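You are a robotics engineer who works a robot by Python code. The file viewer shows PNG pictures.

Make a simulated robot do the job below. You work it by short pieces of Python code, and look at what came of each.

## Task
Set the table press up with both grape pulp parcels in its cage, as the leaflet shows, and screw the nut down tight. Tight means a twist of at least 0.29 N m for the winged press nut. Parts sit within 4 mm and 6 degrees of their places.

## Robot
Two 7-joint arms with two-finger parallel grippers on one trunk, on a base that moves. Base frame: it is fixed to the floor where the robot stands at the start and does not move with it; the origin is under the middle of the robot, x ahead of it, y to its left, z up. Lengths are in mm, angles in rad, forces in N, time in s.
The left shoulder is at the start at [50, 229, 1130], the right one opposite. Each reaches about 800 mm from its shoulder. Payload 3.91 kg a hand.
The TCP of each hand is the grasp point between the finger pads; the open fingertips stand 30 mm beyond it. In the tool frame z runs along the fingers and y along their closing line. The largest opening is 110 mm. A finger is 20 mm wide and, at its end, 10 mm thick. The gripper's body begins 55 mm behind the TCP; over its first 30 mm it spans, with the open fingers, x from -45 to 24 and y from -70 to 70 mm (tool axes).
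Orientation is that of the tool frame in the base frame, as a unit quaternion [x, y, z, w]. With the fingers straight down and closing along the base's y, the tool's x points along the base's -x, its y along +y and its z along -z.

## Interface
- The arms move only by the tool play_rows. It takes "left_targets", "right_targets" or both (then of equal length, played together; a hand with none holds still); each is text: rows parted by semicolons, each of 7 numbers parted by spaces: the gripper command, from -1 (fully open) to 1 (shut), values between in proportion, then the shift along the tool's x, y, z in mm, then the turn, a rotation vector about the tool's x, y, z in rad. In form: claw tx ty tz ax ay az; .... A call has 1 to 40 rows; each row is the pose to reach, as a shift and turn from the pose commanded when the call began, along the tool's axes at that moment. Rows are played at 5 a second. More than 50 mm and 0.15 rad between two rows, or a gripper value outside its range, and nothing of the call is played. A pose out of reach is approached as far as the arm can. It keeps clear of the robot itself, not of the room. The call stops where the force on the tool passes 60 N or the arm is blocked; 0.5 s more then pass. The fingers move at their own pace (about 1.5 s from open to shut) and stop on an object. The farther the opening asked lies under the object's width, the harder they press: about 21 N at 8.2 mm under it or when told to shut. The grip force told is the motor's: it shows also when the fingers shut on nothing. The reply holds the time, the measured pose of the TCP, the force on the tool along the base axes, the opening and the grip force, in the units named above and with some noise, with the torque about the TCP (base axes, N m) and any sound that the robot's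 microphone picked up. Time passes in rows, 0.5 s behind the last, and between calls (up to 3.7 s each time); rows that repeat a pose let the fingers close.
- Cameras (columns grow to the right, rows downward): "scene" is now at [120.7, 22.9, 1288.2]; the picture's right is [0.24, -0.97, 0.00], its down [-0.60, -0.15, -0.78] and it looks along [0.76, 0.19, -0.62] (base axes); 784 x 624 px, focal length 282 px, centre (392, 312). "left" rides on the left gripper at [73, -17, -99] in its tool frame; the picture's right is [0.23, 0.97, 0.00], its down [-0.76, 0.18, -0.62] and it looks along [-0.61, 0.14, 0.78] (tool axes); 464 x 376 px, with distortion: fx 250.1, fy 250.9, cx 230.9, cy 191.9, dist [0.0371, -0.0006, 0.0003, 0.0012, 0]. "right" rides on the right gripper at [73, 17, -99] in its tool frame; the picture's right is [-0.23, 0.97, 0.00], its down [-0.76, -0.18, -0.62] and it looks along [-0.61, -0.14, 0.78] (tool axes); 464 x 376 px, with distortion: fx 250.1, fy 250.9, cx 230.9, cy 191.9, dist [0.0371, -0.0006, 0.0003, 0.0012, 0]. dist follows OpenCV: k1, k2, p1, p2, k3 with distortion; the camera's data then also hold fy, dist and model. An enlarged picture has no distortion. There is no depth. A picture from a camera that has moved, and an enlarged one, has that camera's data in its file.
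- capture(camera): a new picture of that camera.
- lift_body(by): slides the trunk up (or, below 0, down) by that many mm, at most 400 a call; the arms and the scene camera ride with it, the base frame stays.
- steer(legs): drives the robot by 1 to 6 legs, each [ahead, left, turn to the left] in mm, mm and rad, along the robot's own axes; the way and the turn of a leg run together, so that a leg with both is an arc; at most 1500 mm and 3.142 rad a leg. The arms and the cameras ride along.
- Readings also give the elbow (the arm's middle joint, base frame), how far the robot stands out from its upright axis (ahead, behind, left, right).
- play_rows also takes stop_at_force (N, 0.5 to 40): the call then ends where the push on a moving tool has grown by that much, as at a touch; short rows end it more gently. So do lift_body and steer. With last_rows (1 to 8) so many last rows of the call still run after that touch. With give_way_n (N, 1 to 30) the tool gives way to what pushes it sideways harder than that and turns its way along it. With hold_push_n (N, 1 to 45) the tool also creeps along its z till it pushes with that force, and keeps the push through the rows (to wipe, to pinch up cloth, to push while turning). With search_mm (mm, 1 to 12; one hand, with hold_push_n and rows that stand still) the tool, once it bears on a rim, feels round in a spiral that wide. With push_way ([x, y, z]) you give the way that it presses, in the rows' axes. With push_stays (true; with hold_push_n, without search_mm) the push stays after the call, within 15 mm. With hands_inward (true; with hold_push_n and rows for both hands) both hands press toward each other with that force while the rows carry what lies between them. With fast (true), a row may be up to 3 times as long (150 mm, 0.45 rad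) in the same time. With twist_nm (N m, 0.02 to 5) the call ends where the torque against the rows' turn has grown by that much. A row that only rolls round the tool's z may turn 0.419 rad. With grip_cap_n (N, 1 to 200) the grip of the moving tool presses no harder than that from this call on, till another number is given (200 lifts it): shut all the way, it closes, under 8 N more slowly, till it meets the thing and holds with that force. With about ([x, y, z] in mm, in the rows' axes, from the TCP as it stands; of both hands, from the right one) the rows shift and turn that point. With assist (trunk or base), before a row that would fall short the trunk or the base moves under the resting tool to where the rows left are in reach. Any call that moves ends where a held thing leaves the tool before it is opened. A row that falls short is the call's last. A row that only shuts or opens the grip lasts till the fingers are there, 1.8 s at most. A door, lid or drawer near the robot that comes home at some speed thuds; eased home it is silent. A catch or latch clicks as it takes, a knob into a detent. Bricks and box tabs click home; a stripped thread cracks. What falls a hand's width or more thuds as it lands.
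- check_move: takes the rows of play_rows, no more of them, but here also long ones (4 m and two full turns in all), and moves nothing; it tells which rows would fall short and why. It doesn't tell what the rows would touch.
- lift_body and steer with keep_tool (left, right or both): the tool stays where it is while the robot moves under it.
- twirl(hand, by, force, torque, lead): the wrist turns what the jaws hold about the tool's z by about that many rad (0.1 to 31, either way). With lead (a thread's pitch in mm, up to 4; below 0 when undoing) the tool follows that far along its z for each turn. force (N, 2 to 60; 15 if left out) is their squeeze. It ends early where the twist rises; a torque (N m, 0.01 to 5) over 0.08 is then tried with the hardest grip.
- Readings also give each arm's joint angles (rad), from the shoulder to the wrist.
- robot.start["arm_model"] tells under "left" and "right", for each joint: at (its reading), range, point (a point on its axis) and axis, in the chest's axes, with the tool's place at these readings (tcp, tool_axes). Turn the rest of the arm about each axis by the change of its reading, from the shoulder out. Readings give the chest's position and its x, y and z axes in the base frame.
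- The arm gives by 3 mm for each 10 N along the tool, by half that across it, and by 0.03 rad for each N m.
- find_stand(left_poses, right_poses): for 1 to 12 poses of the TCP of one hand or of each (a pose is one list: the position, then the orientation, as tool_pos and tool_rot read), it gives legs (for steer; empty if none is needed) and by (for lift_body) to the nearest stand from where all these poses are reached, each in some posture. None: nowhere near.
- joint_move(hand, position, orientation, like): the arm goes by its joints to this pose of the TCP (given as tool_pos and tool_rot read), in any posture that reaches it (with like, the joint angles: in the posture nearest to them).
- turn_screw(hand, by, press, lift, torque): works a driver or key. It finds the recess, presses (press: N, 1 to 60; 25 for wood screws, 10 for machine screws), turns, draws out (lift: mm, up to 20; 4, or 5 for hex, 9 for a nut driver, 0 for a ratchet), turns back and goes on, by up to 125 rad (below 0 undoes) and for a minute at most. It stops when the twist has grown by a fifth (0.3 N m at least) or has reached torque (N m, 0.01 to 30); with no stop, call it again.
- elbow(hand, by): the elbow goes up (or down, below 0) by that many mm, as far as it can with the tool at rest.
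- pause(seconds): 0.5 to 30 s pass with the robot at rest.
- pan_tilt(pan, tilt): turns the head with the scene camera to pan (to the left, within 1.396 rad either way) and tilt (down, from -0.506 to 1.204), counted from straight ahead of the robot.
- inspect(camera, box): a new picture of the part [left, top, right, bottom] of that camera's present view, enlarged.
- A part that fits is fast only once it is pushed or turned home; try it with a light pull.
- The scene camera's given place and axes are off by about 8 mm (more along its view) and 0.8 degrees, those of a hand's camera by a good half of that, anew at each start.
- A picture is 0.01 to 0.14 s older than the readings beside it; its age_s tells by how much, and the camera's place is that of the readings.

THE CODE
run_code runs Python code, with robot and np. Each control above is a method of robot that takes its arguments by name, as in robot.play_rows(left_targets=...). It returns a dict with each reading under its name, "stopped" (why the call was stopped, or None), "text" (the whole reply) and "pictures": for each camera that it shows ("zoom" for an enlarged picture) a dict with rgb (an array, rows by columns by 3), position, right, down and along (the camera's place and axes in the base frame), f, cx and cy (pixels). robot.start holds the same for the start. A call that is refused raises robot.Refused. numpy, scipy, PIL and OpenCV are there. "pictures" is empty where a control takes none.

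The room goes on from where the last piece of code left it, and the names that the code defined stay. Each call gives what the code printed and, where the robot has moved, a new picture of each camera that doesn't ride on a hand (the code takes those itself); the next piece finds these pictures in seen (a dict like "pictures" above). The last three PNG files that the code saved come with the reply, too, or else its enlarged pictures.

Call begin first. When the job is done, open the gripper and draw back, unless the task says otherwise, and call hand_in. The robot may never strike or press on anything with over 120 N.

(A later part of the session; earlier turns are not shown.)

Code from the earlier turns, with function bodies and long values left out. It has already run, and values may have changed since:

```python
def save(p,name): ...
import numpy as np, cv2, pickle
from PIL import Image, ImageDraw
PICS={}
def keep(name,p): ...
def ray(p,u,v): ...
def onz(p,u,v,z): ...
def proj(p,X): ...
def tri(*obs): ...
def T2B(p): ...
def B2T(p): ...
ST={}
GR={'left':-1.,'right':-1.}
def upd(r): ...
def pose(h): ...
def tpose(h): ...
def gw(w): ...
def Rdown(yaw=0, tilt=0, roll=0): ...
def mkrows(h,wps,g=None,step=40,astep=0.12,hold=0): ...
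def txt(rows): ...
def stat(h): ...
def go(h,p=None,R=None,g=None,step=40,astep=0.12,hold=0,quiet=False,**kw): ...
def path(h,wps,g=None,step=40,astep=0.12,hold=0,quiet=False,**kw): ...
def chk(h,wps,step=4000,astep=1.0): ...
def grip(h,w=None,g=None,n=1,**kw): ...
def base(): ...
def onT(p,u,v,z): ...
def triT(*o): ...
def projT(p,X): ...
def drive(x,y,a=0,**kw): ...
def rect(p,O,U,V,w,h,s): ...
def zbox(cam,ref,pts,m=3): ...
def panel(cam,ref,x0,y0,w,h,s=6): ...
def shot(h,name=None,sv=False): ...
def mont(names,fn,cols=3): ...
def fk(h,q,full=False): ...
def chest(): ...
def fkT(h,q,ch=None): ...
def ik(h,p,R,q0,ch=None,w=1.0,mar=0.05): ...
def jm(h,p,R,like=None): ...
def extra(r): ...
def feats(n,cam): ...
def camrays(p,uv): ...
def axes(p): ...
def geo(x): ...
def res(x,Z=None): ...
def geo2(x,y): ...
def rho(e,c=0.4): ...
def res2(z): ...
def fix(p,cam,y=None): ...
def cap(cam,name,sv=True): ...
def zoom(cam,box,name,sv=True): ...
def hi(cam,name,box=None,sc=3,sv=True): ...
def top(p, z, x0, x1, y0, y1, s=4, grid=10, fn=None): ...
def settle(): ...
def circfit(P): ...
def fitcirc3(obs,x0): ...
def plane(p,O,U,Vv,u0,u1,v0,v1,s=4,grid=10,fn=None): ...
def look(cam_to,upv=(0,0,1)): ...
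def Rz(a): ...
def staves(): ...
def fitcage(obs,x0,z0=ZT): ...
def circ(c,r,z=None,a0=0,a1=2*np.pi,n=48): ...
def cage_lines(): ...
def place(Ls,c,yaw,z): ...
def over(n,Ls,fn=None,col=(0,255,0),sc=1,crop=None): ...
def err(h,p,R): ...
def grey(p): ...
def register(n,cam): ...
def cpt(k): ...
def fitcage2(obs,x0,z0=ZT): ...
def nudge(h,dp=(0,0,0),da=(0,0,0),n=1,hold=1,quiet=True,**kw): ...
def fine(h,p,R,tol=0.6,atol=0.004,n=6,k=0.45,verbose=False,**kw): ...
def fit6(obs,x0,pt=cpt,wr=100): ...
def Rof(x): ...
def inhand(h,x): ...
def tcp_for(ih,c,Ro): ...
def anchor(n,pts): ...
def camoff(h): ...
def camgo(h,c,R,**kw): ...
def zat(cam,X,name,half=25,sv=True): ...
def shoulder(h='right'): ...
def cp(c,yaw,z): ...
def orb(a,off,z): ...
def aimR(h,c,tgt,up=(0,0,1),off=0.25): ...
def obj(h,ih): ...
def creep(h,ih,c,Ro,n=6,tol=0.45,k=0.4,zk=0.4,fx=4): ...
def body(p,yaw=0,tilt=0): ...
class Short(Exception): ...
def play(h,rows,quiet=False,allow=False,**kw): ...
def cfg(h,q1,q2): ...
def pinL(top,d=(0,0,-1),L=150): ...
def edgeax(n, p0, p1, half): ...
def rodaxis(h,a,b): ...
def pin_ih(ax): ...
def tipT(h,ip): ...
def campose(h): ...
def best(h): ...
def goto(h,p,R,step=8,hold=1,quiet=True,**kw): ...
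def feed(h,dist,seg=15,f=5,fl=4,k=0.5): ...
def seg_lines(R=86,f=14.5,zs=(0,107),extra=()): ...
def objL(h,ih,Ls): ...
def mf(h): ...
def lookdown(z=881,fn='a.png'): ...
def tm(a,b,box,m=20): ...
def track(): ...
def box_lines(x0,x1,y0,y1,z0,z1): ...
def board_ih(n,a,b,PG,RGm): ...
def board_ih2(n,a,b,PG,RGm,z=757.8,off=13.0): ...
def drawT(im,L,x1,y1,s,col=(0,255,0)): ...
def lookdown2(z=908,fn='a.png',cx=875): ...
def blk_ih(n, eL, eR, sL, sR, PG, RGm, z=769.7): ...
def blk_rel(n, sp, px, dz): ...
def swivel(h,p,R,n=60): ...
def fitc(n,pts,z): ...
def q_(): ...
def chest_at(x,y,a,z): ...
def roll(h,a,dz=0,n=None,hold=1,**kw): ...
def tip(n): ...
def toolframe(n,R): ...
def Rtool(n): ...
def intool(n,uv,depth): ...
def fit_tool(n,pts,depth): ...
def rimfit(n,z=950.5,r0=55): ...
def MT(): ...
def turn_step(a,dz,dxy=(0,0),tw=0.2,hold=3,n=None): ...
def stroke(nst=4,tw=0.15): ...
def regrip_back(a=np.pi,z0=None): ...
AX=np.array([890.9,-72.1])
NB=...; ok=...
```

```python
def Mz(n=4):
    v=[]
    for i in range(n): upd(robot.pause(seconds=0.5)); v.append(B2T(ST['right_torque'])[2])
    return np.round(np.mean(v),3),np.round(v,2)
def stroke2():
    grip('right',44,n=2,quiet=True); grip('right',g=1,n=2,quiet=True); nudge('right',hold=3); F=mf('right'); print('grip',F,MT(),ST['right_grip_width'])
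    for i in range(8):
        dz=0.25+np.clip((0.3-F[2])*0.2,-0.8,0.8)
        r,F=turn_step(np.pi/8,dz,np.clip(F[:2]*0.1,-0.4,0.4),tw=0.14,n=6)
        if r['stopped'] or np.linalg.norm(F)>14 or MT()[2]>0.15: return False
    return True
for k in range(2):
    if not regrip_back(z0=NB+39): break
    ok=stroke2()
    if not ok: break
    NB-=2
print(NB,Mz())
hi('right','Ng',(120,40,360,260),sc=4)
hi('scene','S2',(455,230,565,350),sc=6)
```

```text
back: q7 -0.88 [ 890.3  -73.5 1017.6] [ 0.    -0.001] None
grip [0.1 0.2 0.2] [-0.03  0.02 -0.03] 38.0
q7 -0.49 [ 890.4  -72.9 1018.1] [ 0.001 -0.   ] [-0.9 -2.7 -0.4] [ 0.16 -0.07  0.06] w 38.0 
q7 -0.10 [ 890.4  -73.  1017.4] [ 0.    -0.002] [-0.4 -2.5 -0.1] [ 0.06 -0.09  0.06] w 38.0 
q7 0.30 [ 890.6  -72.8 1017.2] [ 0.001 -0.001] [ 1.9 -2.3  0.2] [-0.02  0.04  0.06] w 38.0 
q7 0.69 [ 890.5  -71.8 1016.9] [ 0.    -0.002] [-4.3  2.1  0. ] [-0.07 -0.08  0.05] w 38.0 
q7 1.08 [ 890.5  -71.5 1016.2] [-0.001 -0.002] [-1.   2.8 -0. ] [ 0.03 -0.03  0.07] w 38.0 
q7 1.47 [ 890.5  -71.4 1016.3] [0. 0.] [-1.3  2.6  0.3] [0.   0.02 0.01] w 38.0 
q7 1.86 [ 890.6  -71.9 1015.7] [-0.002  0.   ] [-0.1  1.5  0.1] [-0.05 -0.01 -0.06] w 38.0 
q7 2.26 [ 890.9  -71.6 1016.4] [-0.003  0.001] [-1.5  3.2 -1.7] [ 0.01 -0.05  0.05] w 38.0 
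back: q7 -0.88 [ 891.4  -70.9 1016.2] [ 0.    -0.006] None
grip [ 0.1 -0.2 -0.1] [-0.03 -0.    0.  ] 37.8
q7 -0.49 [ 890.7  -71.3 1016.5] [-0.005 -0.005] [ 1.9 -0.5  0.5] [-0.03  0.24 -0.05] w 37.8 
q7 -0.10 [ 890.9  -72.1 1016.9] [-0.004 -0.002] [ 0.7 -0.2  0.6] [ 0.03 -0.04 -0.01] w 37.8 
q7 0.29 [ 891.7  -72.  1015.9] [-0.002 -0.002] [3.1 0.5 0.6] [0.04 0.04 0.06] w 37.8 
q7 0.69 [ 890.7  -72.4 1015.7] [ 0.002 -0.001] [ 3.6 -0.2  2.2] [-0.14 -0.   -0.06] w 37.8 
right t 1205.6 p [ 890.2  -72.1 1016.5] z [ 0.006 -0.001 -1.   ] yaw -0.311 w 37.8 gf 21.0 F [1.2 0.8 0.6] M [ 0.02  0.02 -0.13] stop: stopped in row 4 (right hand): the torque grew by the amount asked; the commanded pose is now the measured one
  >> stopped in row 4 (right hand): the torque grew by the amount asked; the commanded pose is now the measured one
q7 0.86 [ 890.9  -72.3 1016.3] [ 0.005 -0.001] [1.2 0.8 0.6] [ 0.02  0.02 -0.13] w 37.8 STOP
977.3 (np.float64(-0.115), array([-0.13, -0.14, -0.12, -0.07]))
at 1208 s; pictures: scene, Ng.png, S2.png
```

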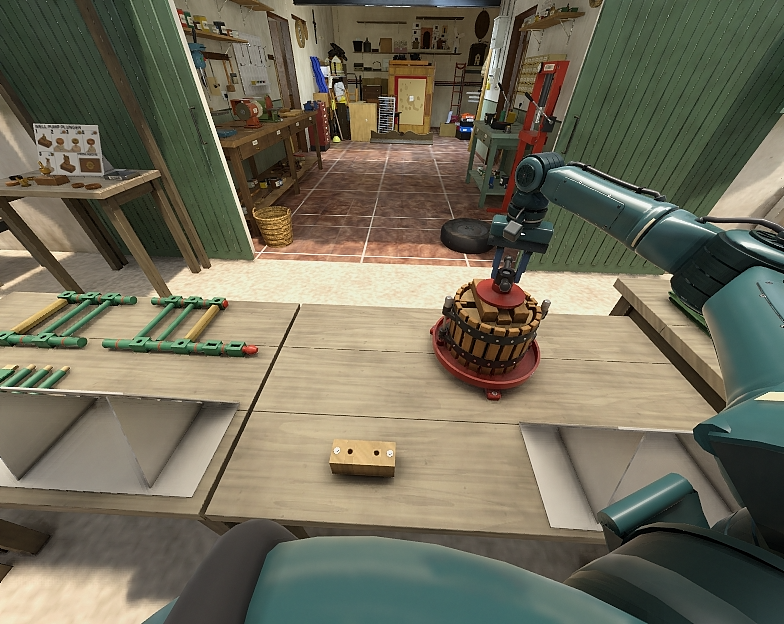

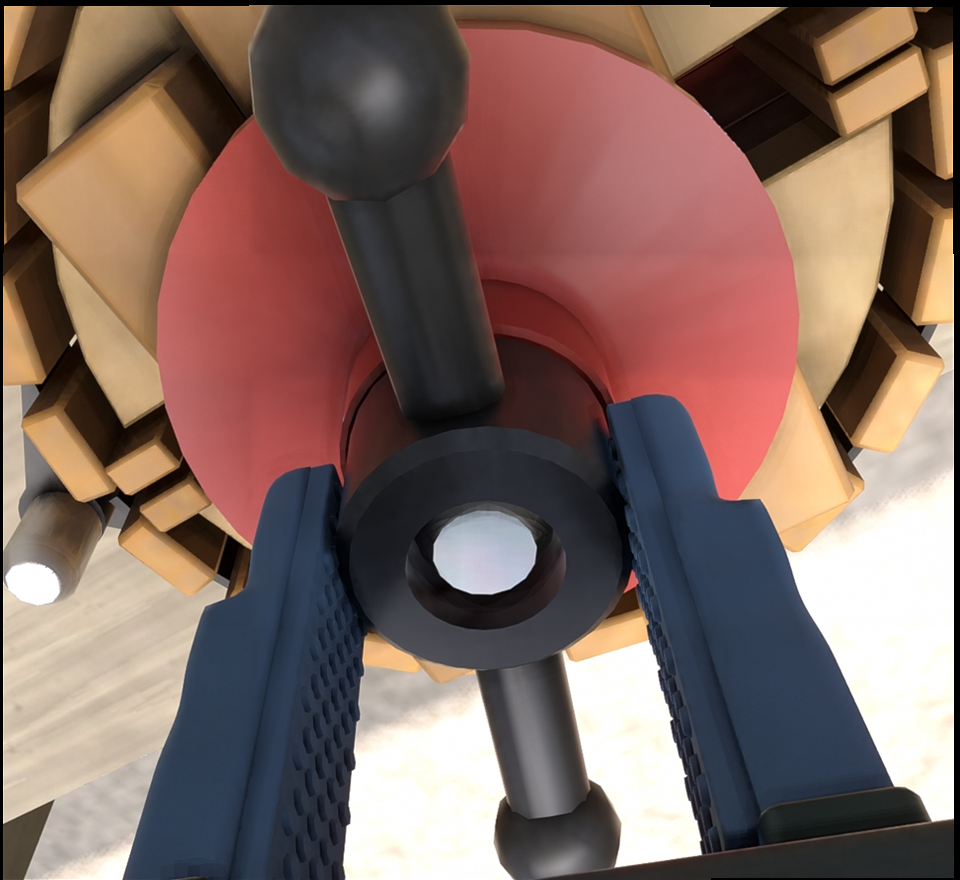

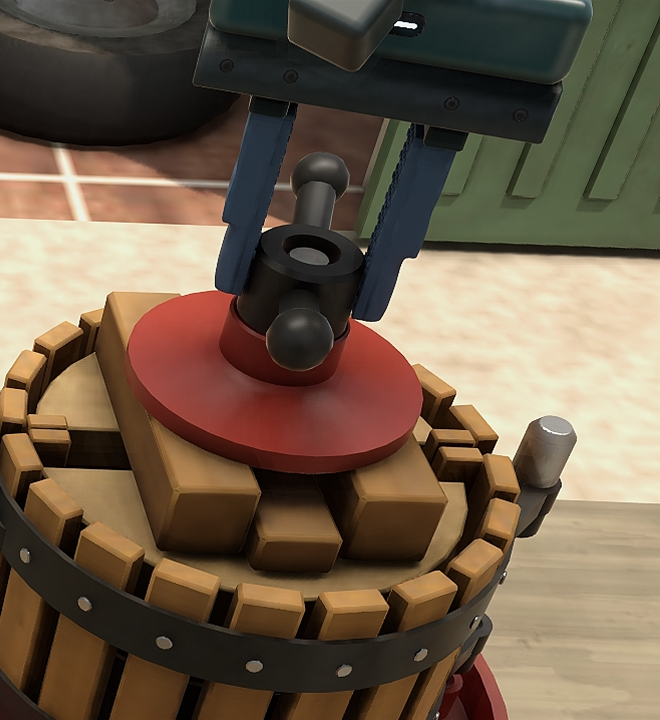

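```python
TL=[]
def tstep(a):
    r=play('right',[[GR['right'],0,0,a*0.64,0,0,a]]*3,True)
    m,v=Mz(3); F=mf('right'); TL.append((a,m))
    print('sum %.3f'%sum(t[0] for t in TL),'q7 %.3f'%ST['right_joint angles'][6],'Mz',m,v,F,ST['right_grip_width'],[l for l in r['text'].split('\n') if 'sound' in l or 'heard' in l]); return m
for i in range(8):
    m=tstep(0.008)
    if m>0.3: break
```

```text
sum 0.008 q7 0.855 Mz 0.003 [-0.01  0.03 -0.01] [-0.2  0.3 -0.4] 37.8 []
sum 0.016 q7 0.862 Mz 0.173 [0.18 0.17 0.17] [ 0.1 -0.2  0.3] 37.8 []
sum 0.024 q7 0.871 Mz 0.163 [0.18 0.13 0.18] [ 0.2 -2.9  0.2] 37.8 []
sum 0.032 q7 0.880 Mz 0.18 [0.19 0.18 0.17] [ 0.2 -2.6 -0.4] 37.8 []
sum 0.040 q7 0.888 Mz 0.173 [0.18 0.18 0.16] [ 0.  -2.4  0.5] 37.8 []
sum 0.048 q7 0.894 Mz 0.167 [0.18 0.16 0.16] [ 3.1 -0.6  0.2] 37.8 []
sum 0.056 q7 0.904 Mz 0.16 [0.16 0.15 0.17] [-0.  -0.3 -0. ] 37.8 []
sum 0.064 q7 0.908 Mz 0.167 [0.17 0.2  0.13] [0.4 0.1 0. ] 37.8 []
at 1225 s; pictures: scene
```

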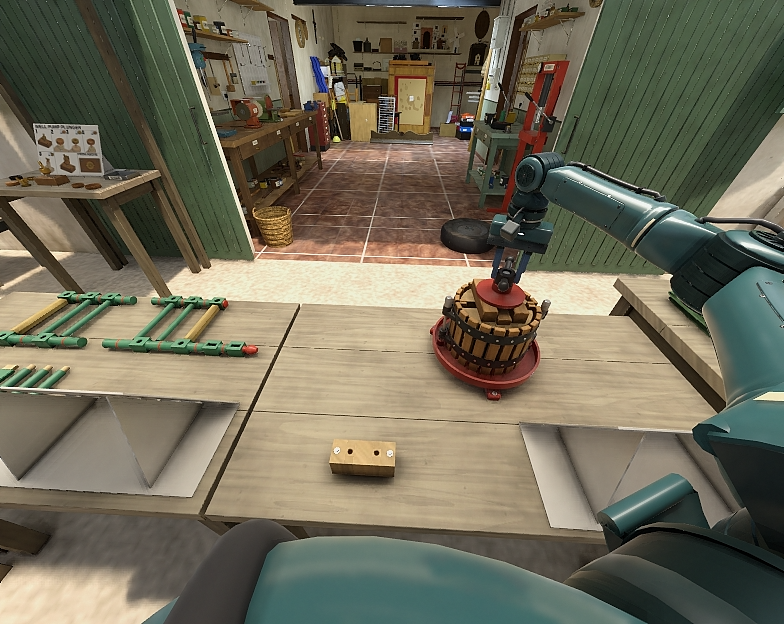

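```python
def tstep(a,n=4):
    rows=[[GR['right'],0,0,a*0.64*(i+1)/n,0,0,a*(i+1)/n] for i in range(n)]
    r=play('right',rows+[rows[-1]]*2,True,twist_nm=0.35)
    m,v=Mz(3); F=mf('right'); TL.append((a,m))
    print('sum %.3f'%sum(t[0] for t in TL),'q7 %.3f'%ST['right_joint angles'][6],'Mz',m,v,F,ST['right_grip_width'],r['stopped'],[l for l in r['text'].split('\n') if 'sound' in l or 'heard' in l]); return 9 if r['stopped'] else m
for i in range(8):
    m=tstep(0.04)
    if m>0.3: break
hi('right','Nh',(120,40,360,260),sc=4)
hi('scene','S2',(455,230,565,350),sc=6)
```

```text
sum 0.104 q7 0.948 Mz 0.187 [0.18 0.21 0.17] [ 0.8 -0.3  0.3] 37.8 None []
sum 0.144 q7 0.988 Mz 0.23 [0.27 0.2  0.22] [0.2 0.2 0.2] 37.8 None []
sum 0.184 q7 1.030 Mz 0.263 [0.28 0.28 0.23] [ 0.6 -3.   0.8] 37.8 None []
sum 0.224 q7 1.073 Mz 0.253 [0.24 0.25 0.27] [ 0.3 -2.3 -0. ] 37.8 None []
sum 0.264 q7 1.103 Mz 0.297 [0.33 0.26 0.3 ] [ 0.4 -0.2  0. ] 37.8 None []
sum 0.304 q7 1.147 Mz 0.343 [0.36 0.35 0.32] [ 0.  -2.2  0.2] 37.8 None []
at 1242 s; pictures: scene, Nh.png, S2.png
```

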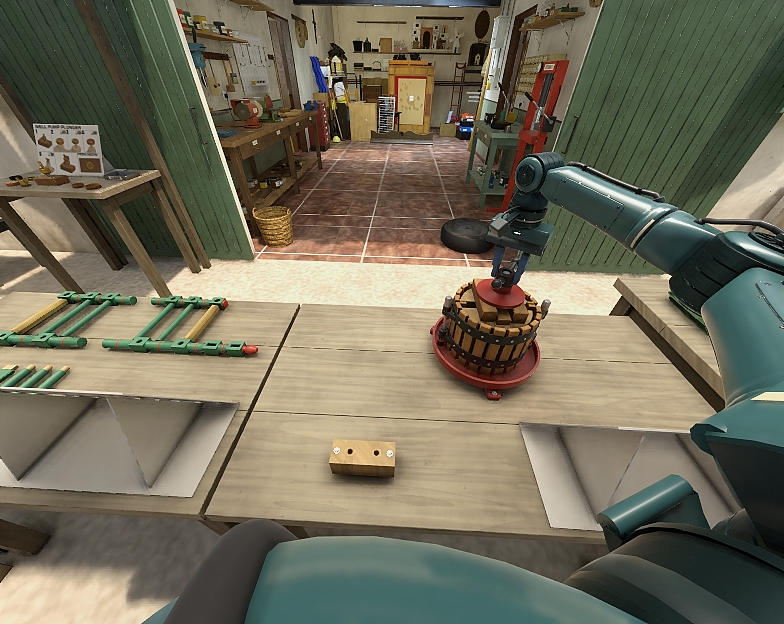

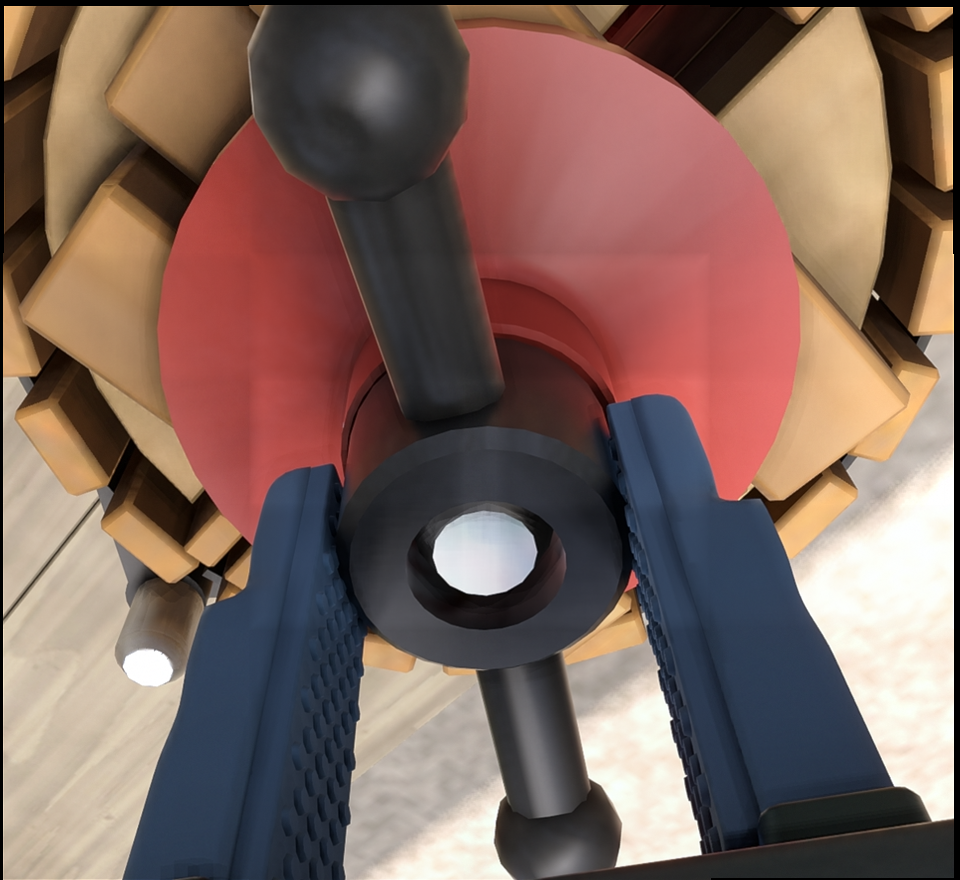

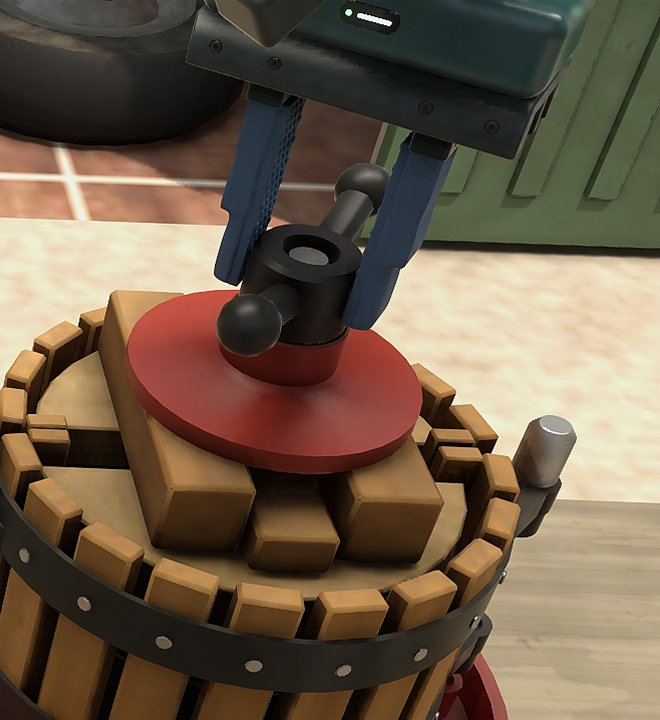

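```python
a=top('Ng',942,790,995,-180,35,s=4.2); b=top('Nh',942,790,995,-180,35,s=4.2)
Image.fromarray(np.hstack([a,b])).save('a.png')
hi('scene','S3',(440,255,560,365),sc=6,sv=False)
top('S3',942,790,995,-180,35,s=4.2,fn='b.png')
print(Mz(6))
```

```text
(np.float64(0.255), array([0.3 , 0.29, 0.29, 0.24, 0.21, 0.2 ]))
at 1245 s; pictures: scene, a.png, b.png
```

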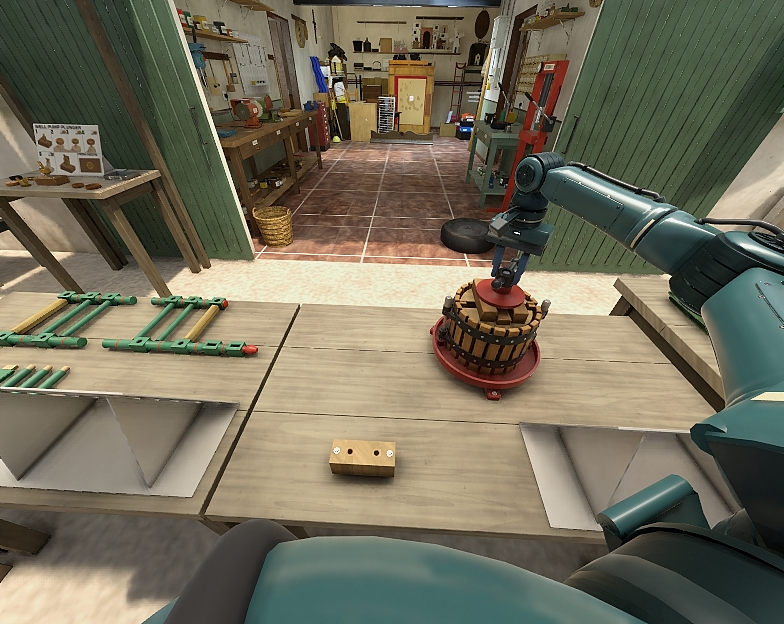

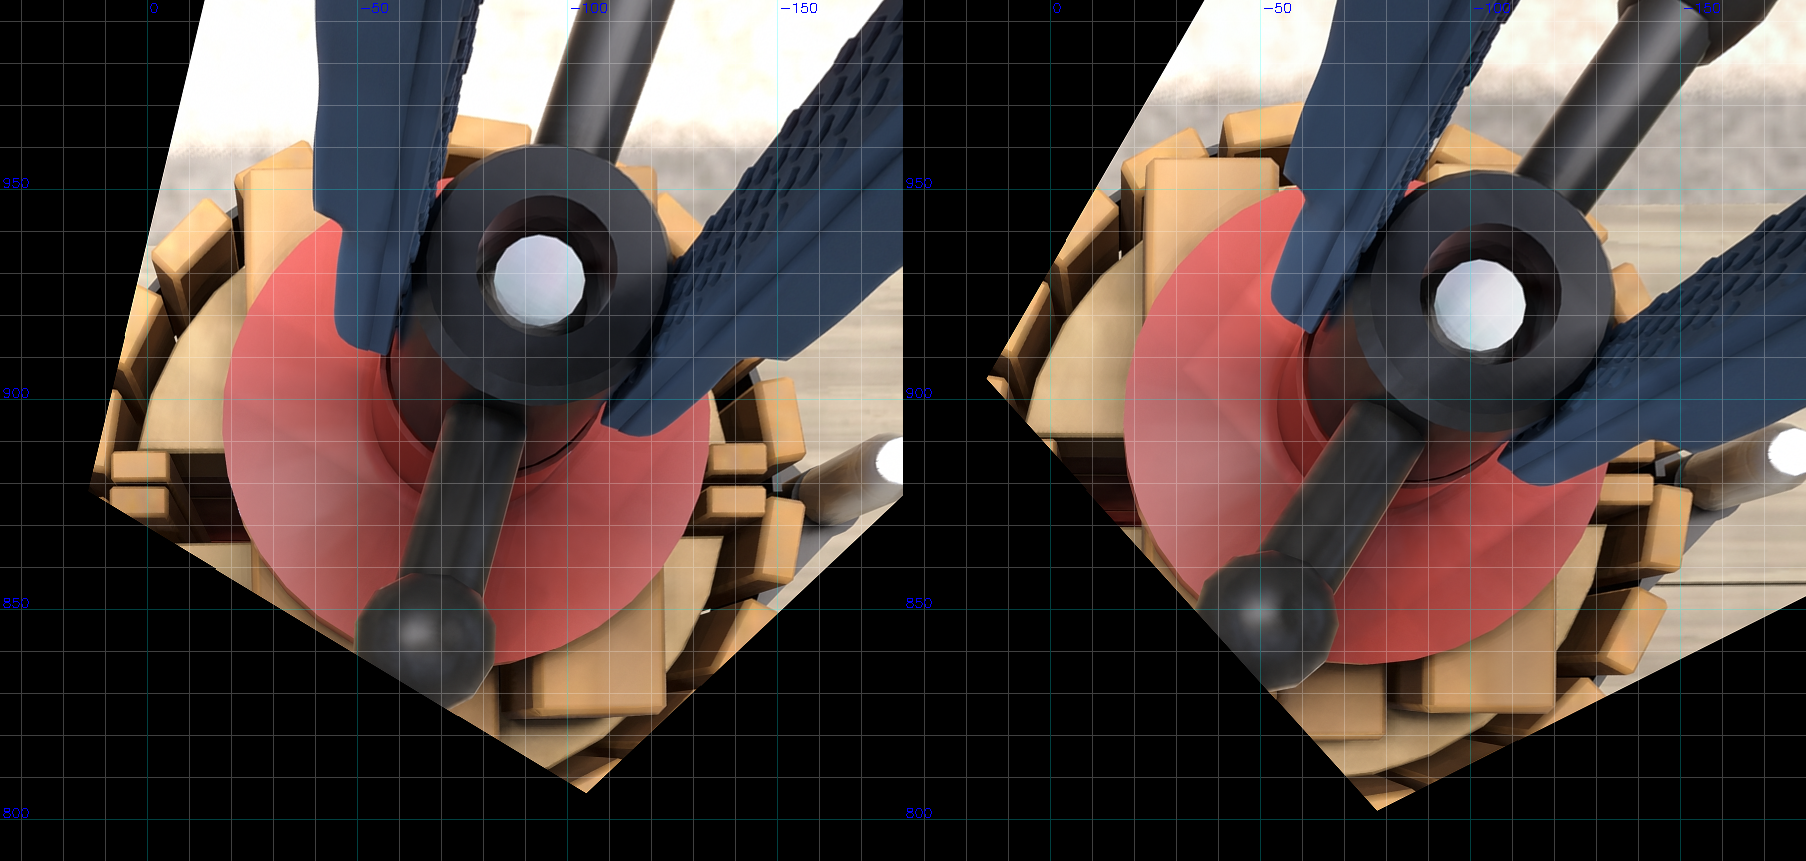

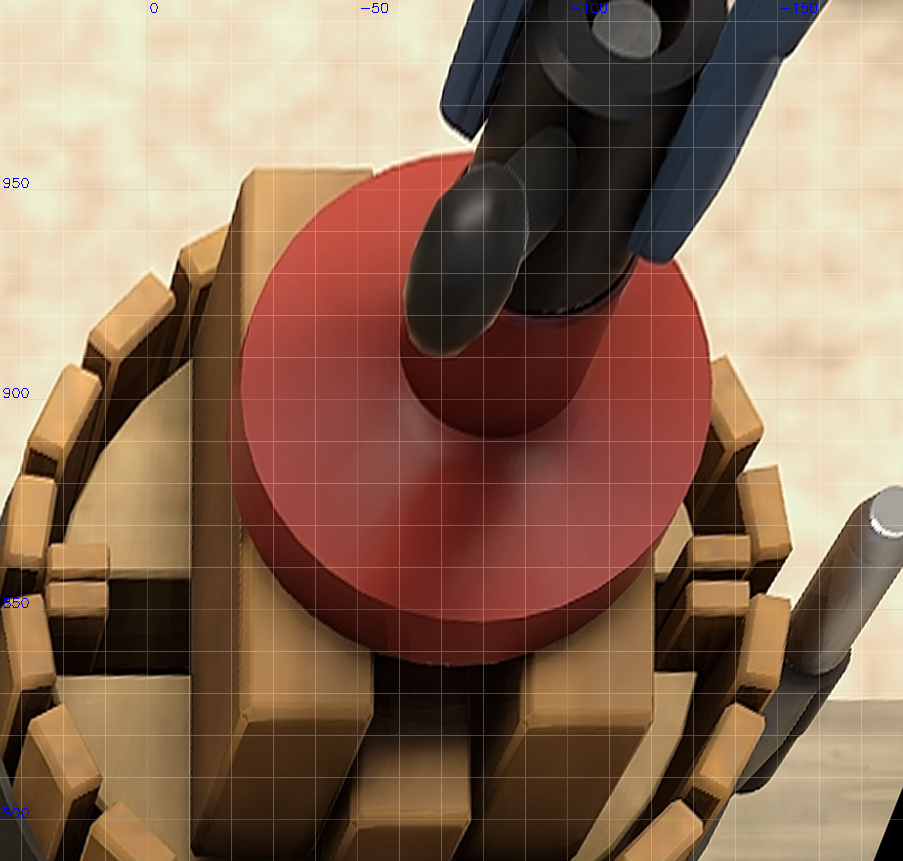

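```python
for i in range(6):
    m=tstep(0.04)
    if m>0.43: break
hi('scene','S3',(440,255,560,365),sc=6,sv=True)
top('S3',942,790,995,-180,35,s=4.2,fn='b.png')
```

```text
sum 0.344 q7 1.187 Mz 0.367 [0.39 0.37 0.34] [-0.5 -3.1  0.2] 37.8 None []
sum 0.384 q7 1.220 Mz 0.383 [0.41 0.36 0.38] [-3.4 -1.2 -0.1] 37.8 None []
sum 0.424 q7 1.264 Mz 0.39 [0.44 0.37 0.36] [-1.3 -0.   0.1] 37.8 None []
sum 0.464 q7 1.306 Mz 0.42 [0.42 0.43 0.41] [-2.7  0.6 -2.6] 37.8 None []
sum 0.504 q7 1.339 Mz 0.483 [0.54 0.45 0.46] [-2.4  0.1 -2.5] 38.1 None []
at 1262 s; pictures: scene, S3.png, b.png
```

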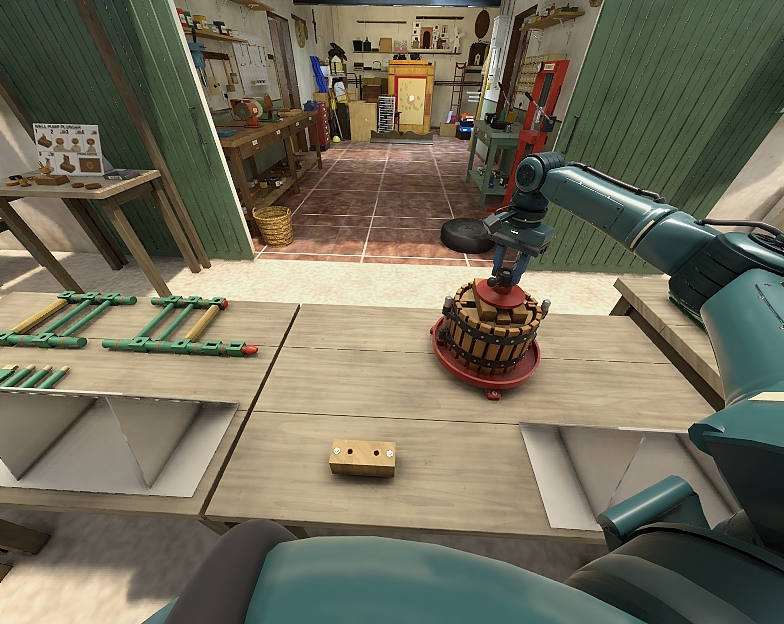

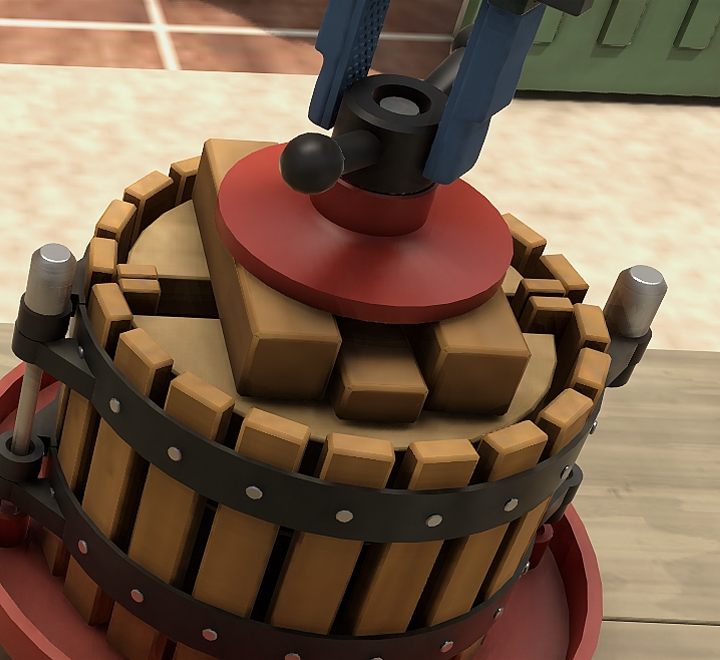

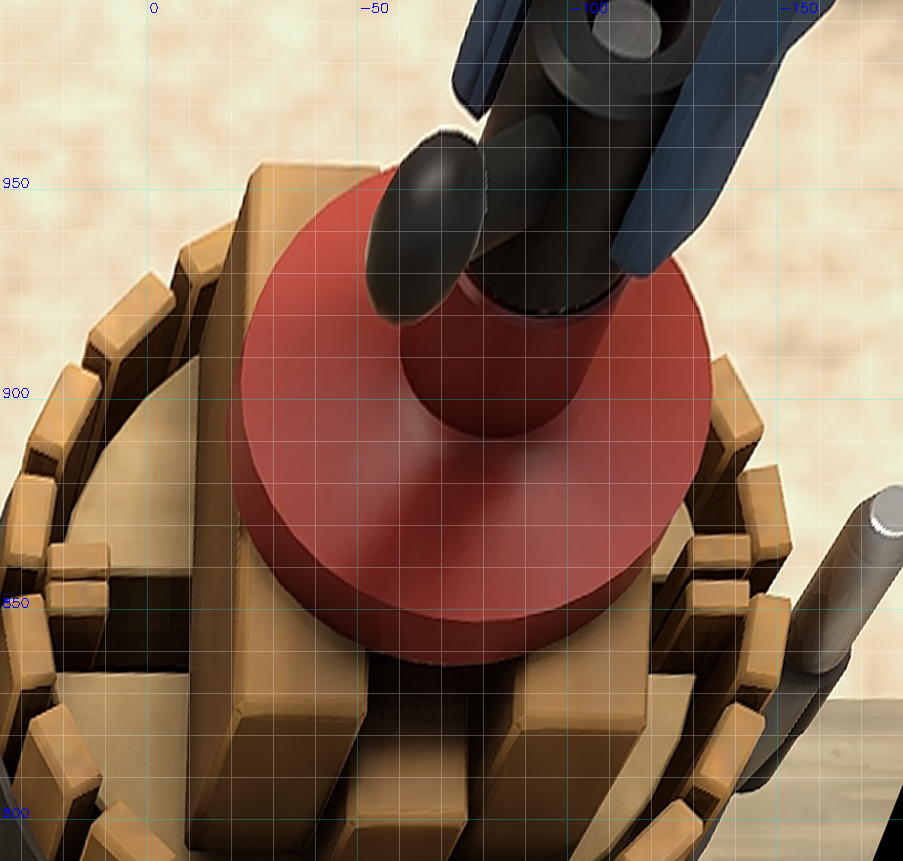

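```python
hi('right','Ni',(120,40,360,260),sc=4,sv=False)
grip('right',56,n=2); QN=ST['right_joint angles'][6]; PN,RNf=best('right')
hi('right','Nj',(120,40,360,260),sc=4,sv=False)
nudge('right',[0,0,45],n=4,hold=1)
go('right',[885,-72,1100],Rdown(0,-0.05),quiet=True); q_()
lookdown2(942,cx=865); q_()
hi('scene','S3',(425,250,560,405),sc=6,sv=True)
```

```text
right t 1264.0 p [ 890.  -72. 1017.] z [ 0.002 -0.001 -1.   ] yaw -0.811 w 56.0 gf 0.0 F [ 0.4 -0.4 -0.6] M [-0.01  0.02  0.06] stop: None
[ 1.66  0.95 -1.32  1.06  1.48 -1.93  0.5 ] [ 635. -191. 1201.]
  >> right hand out of reach, approached as far as the arm can: row 3 (row 3: joint 6 at its end (1 is at the shoulder); short by 3.0 mm and 0.035 rad)
right t 1268.4 p [ 909.7  -73.4 1119.4] z [-0.261 -0.058 -0.964] yaw 0.224 w 109.7 gf 0.1 F [ 0.6 -0.1 -0.6] M [ 0.02  0.04 -0.04] stop: None
Traceback (most recent call last):
  File "code55", line 6, in camgo
    p=np.array(c,float)-R@camoff(h); return go(h,p,R,**kw)
                                            ~~^^^^^^^^^^^^
  File "code5", line 50, in go
    return path(h,[(p,R)],g,step,astep,hold,quiet,**kw)
  File "code5", line 54, in path
    return play(h,rows,quiet,**kw)
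  File "code72", line 7, in play
    stat(h); raise Short(h)
             ^^^^^^^^^^^^^^
Short: right
at 1268 s; pictures: scene, 2365_zoom.png, 2366_zoom.png, 2367_zoom.png
```

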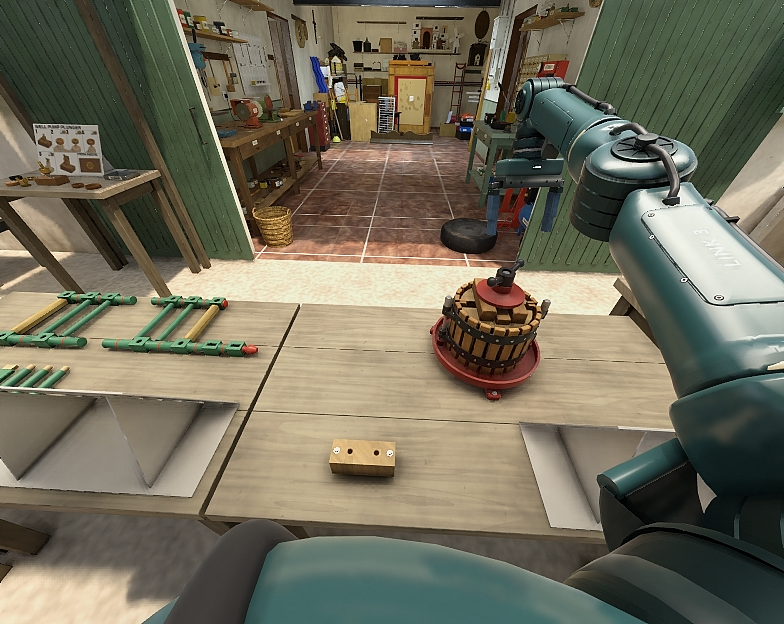

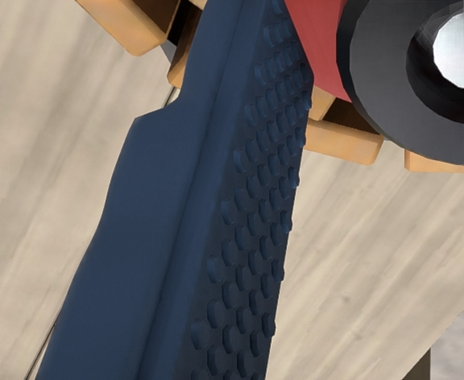

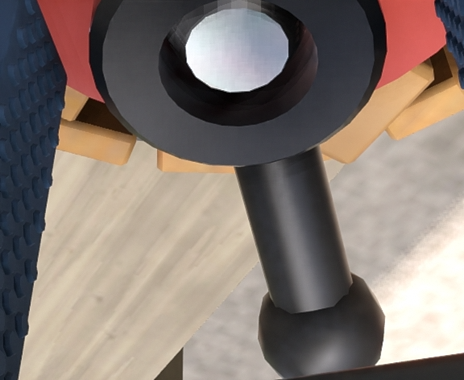

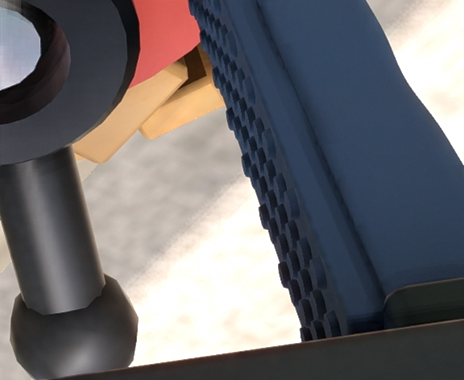

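```python
hi('right','K9',(150,10,350,200),sc=5,sv=False); print(B2T(PICS['K9']['position']))
top('K9',942,780,1005,-200,55,s=4.5,fn='a.png')
top('K9',910,780,1005,-200,55,s=4.5,fn='b.png')
hi('scene','S3',(425,250,560,405),sc=6,sv=True)
```

```text
[ 857.299  -72.861 1231.227]
at 1268 s; pictures: a.png, b.png, S3.png
```

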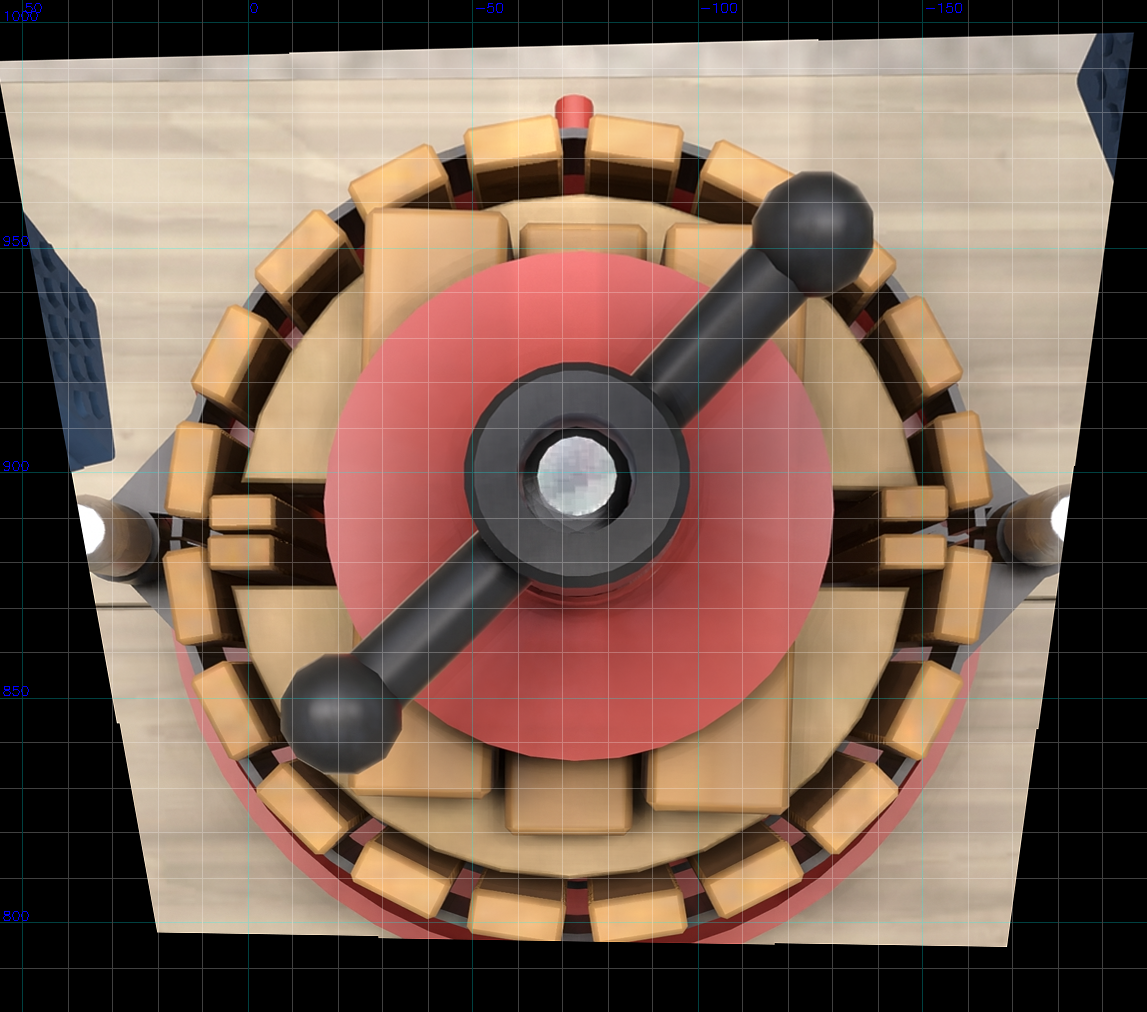

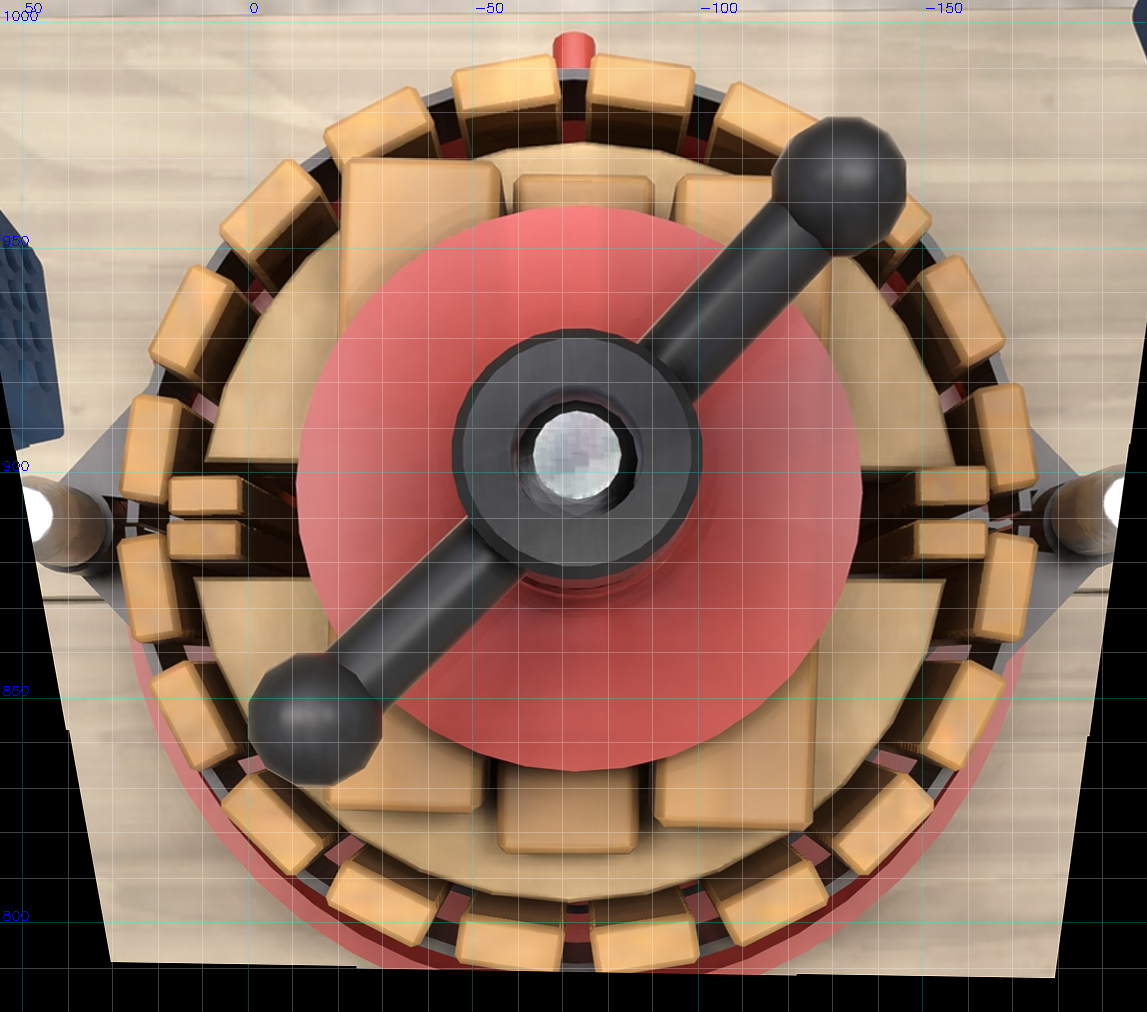

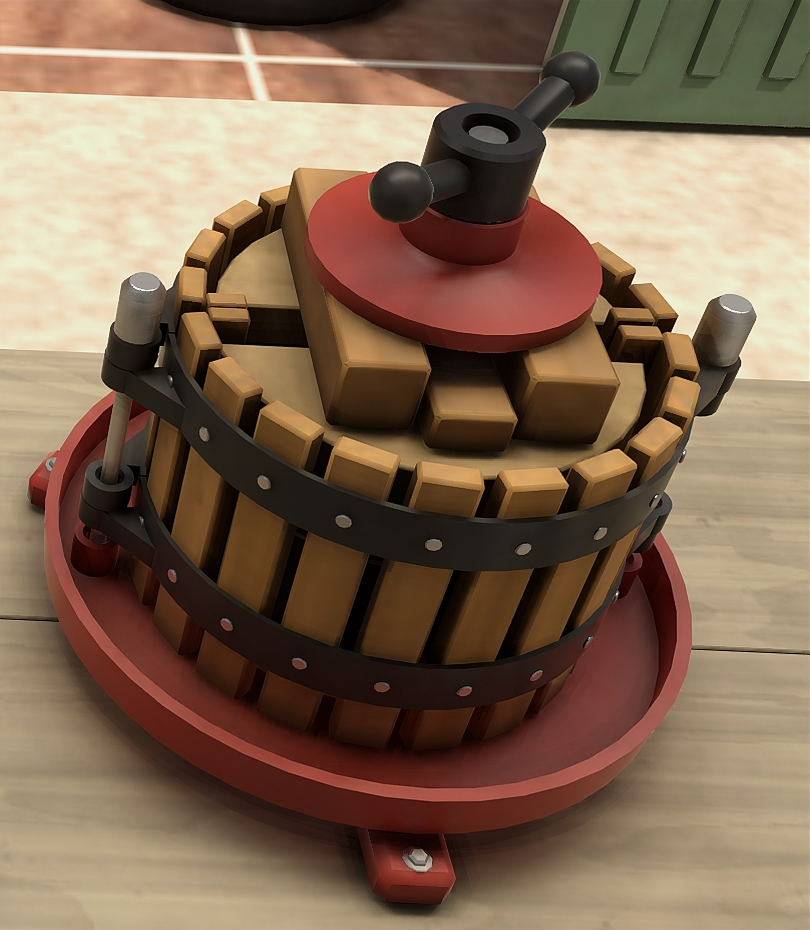

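```python
for n in ['K5','K7','K8','T0','T1','L1','L2','L3','L4']: print(n,B2T(PICS[n]['position']).round(),B2T(PICS[n]['along']).round(2),PICS[n]['rgb'].shape)
top('B2f',890,780,1005,-200,55,s=4,fn='c.png')
top('K8',890,780,1005,-200,55,s=4,fn='a.png')
top('K7',890,780,1005,-200,55,s=4,fn='b.png')
```

```text
K5 [ 321. -102. 1337.] [ 0.76 -0.09 -0.65] (575, 650, 3)
K7 [ 845.  124. 1180.] [ 0.17 -0.52 -0.84] (880, 1200, 3)
K8 [ 851. -253. 1185.] [ 0.28  0.47 -0.84] (880, 1200, 3)
T0 [ 319. -103. 1340.] [ 0.76 -0.09 -0.65] (624, 784, 3)
T1 [ 321. -102. 1340.] [ 0.76 -0.09 -0.65] (624, 784, 3)
L1 [ 763.   56. 1025.] [ 0.31  0.55 -0.78] (720, 900, 3)
L2 [703. 189. 986.] [ 0.68 -0.15 -0.72] (720, 1020, 3)
L3 [698. 191. 871.] [ 0.75 -0.14 -0.64] (520, 680, 3)
L4 [ 740.  -61. 1022.] [ 0.75 -0.13 -0.64] (440, 760, 3)
at 1268 s; pictures: c.png, a.png, b.png
```

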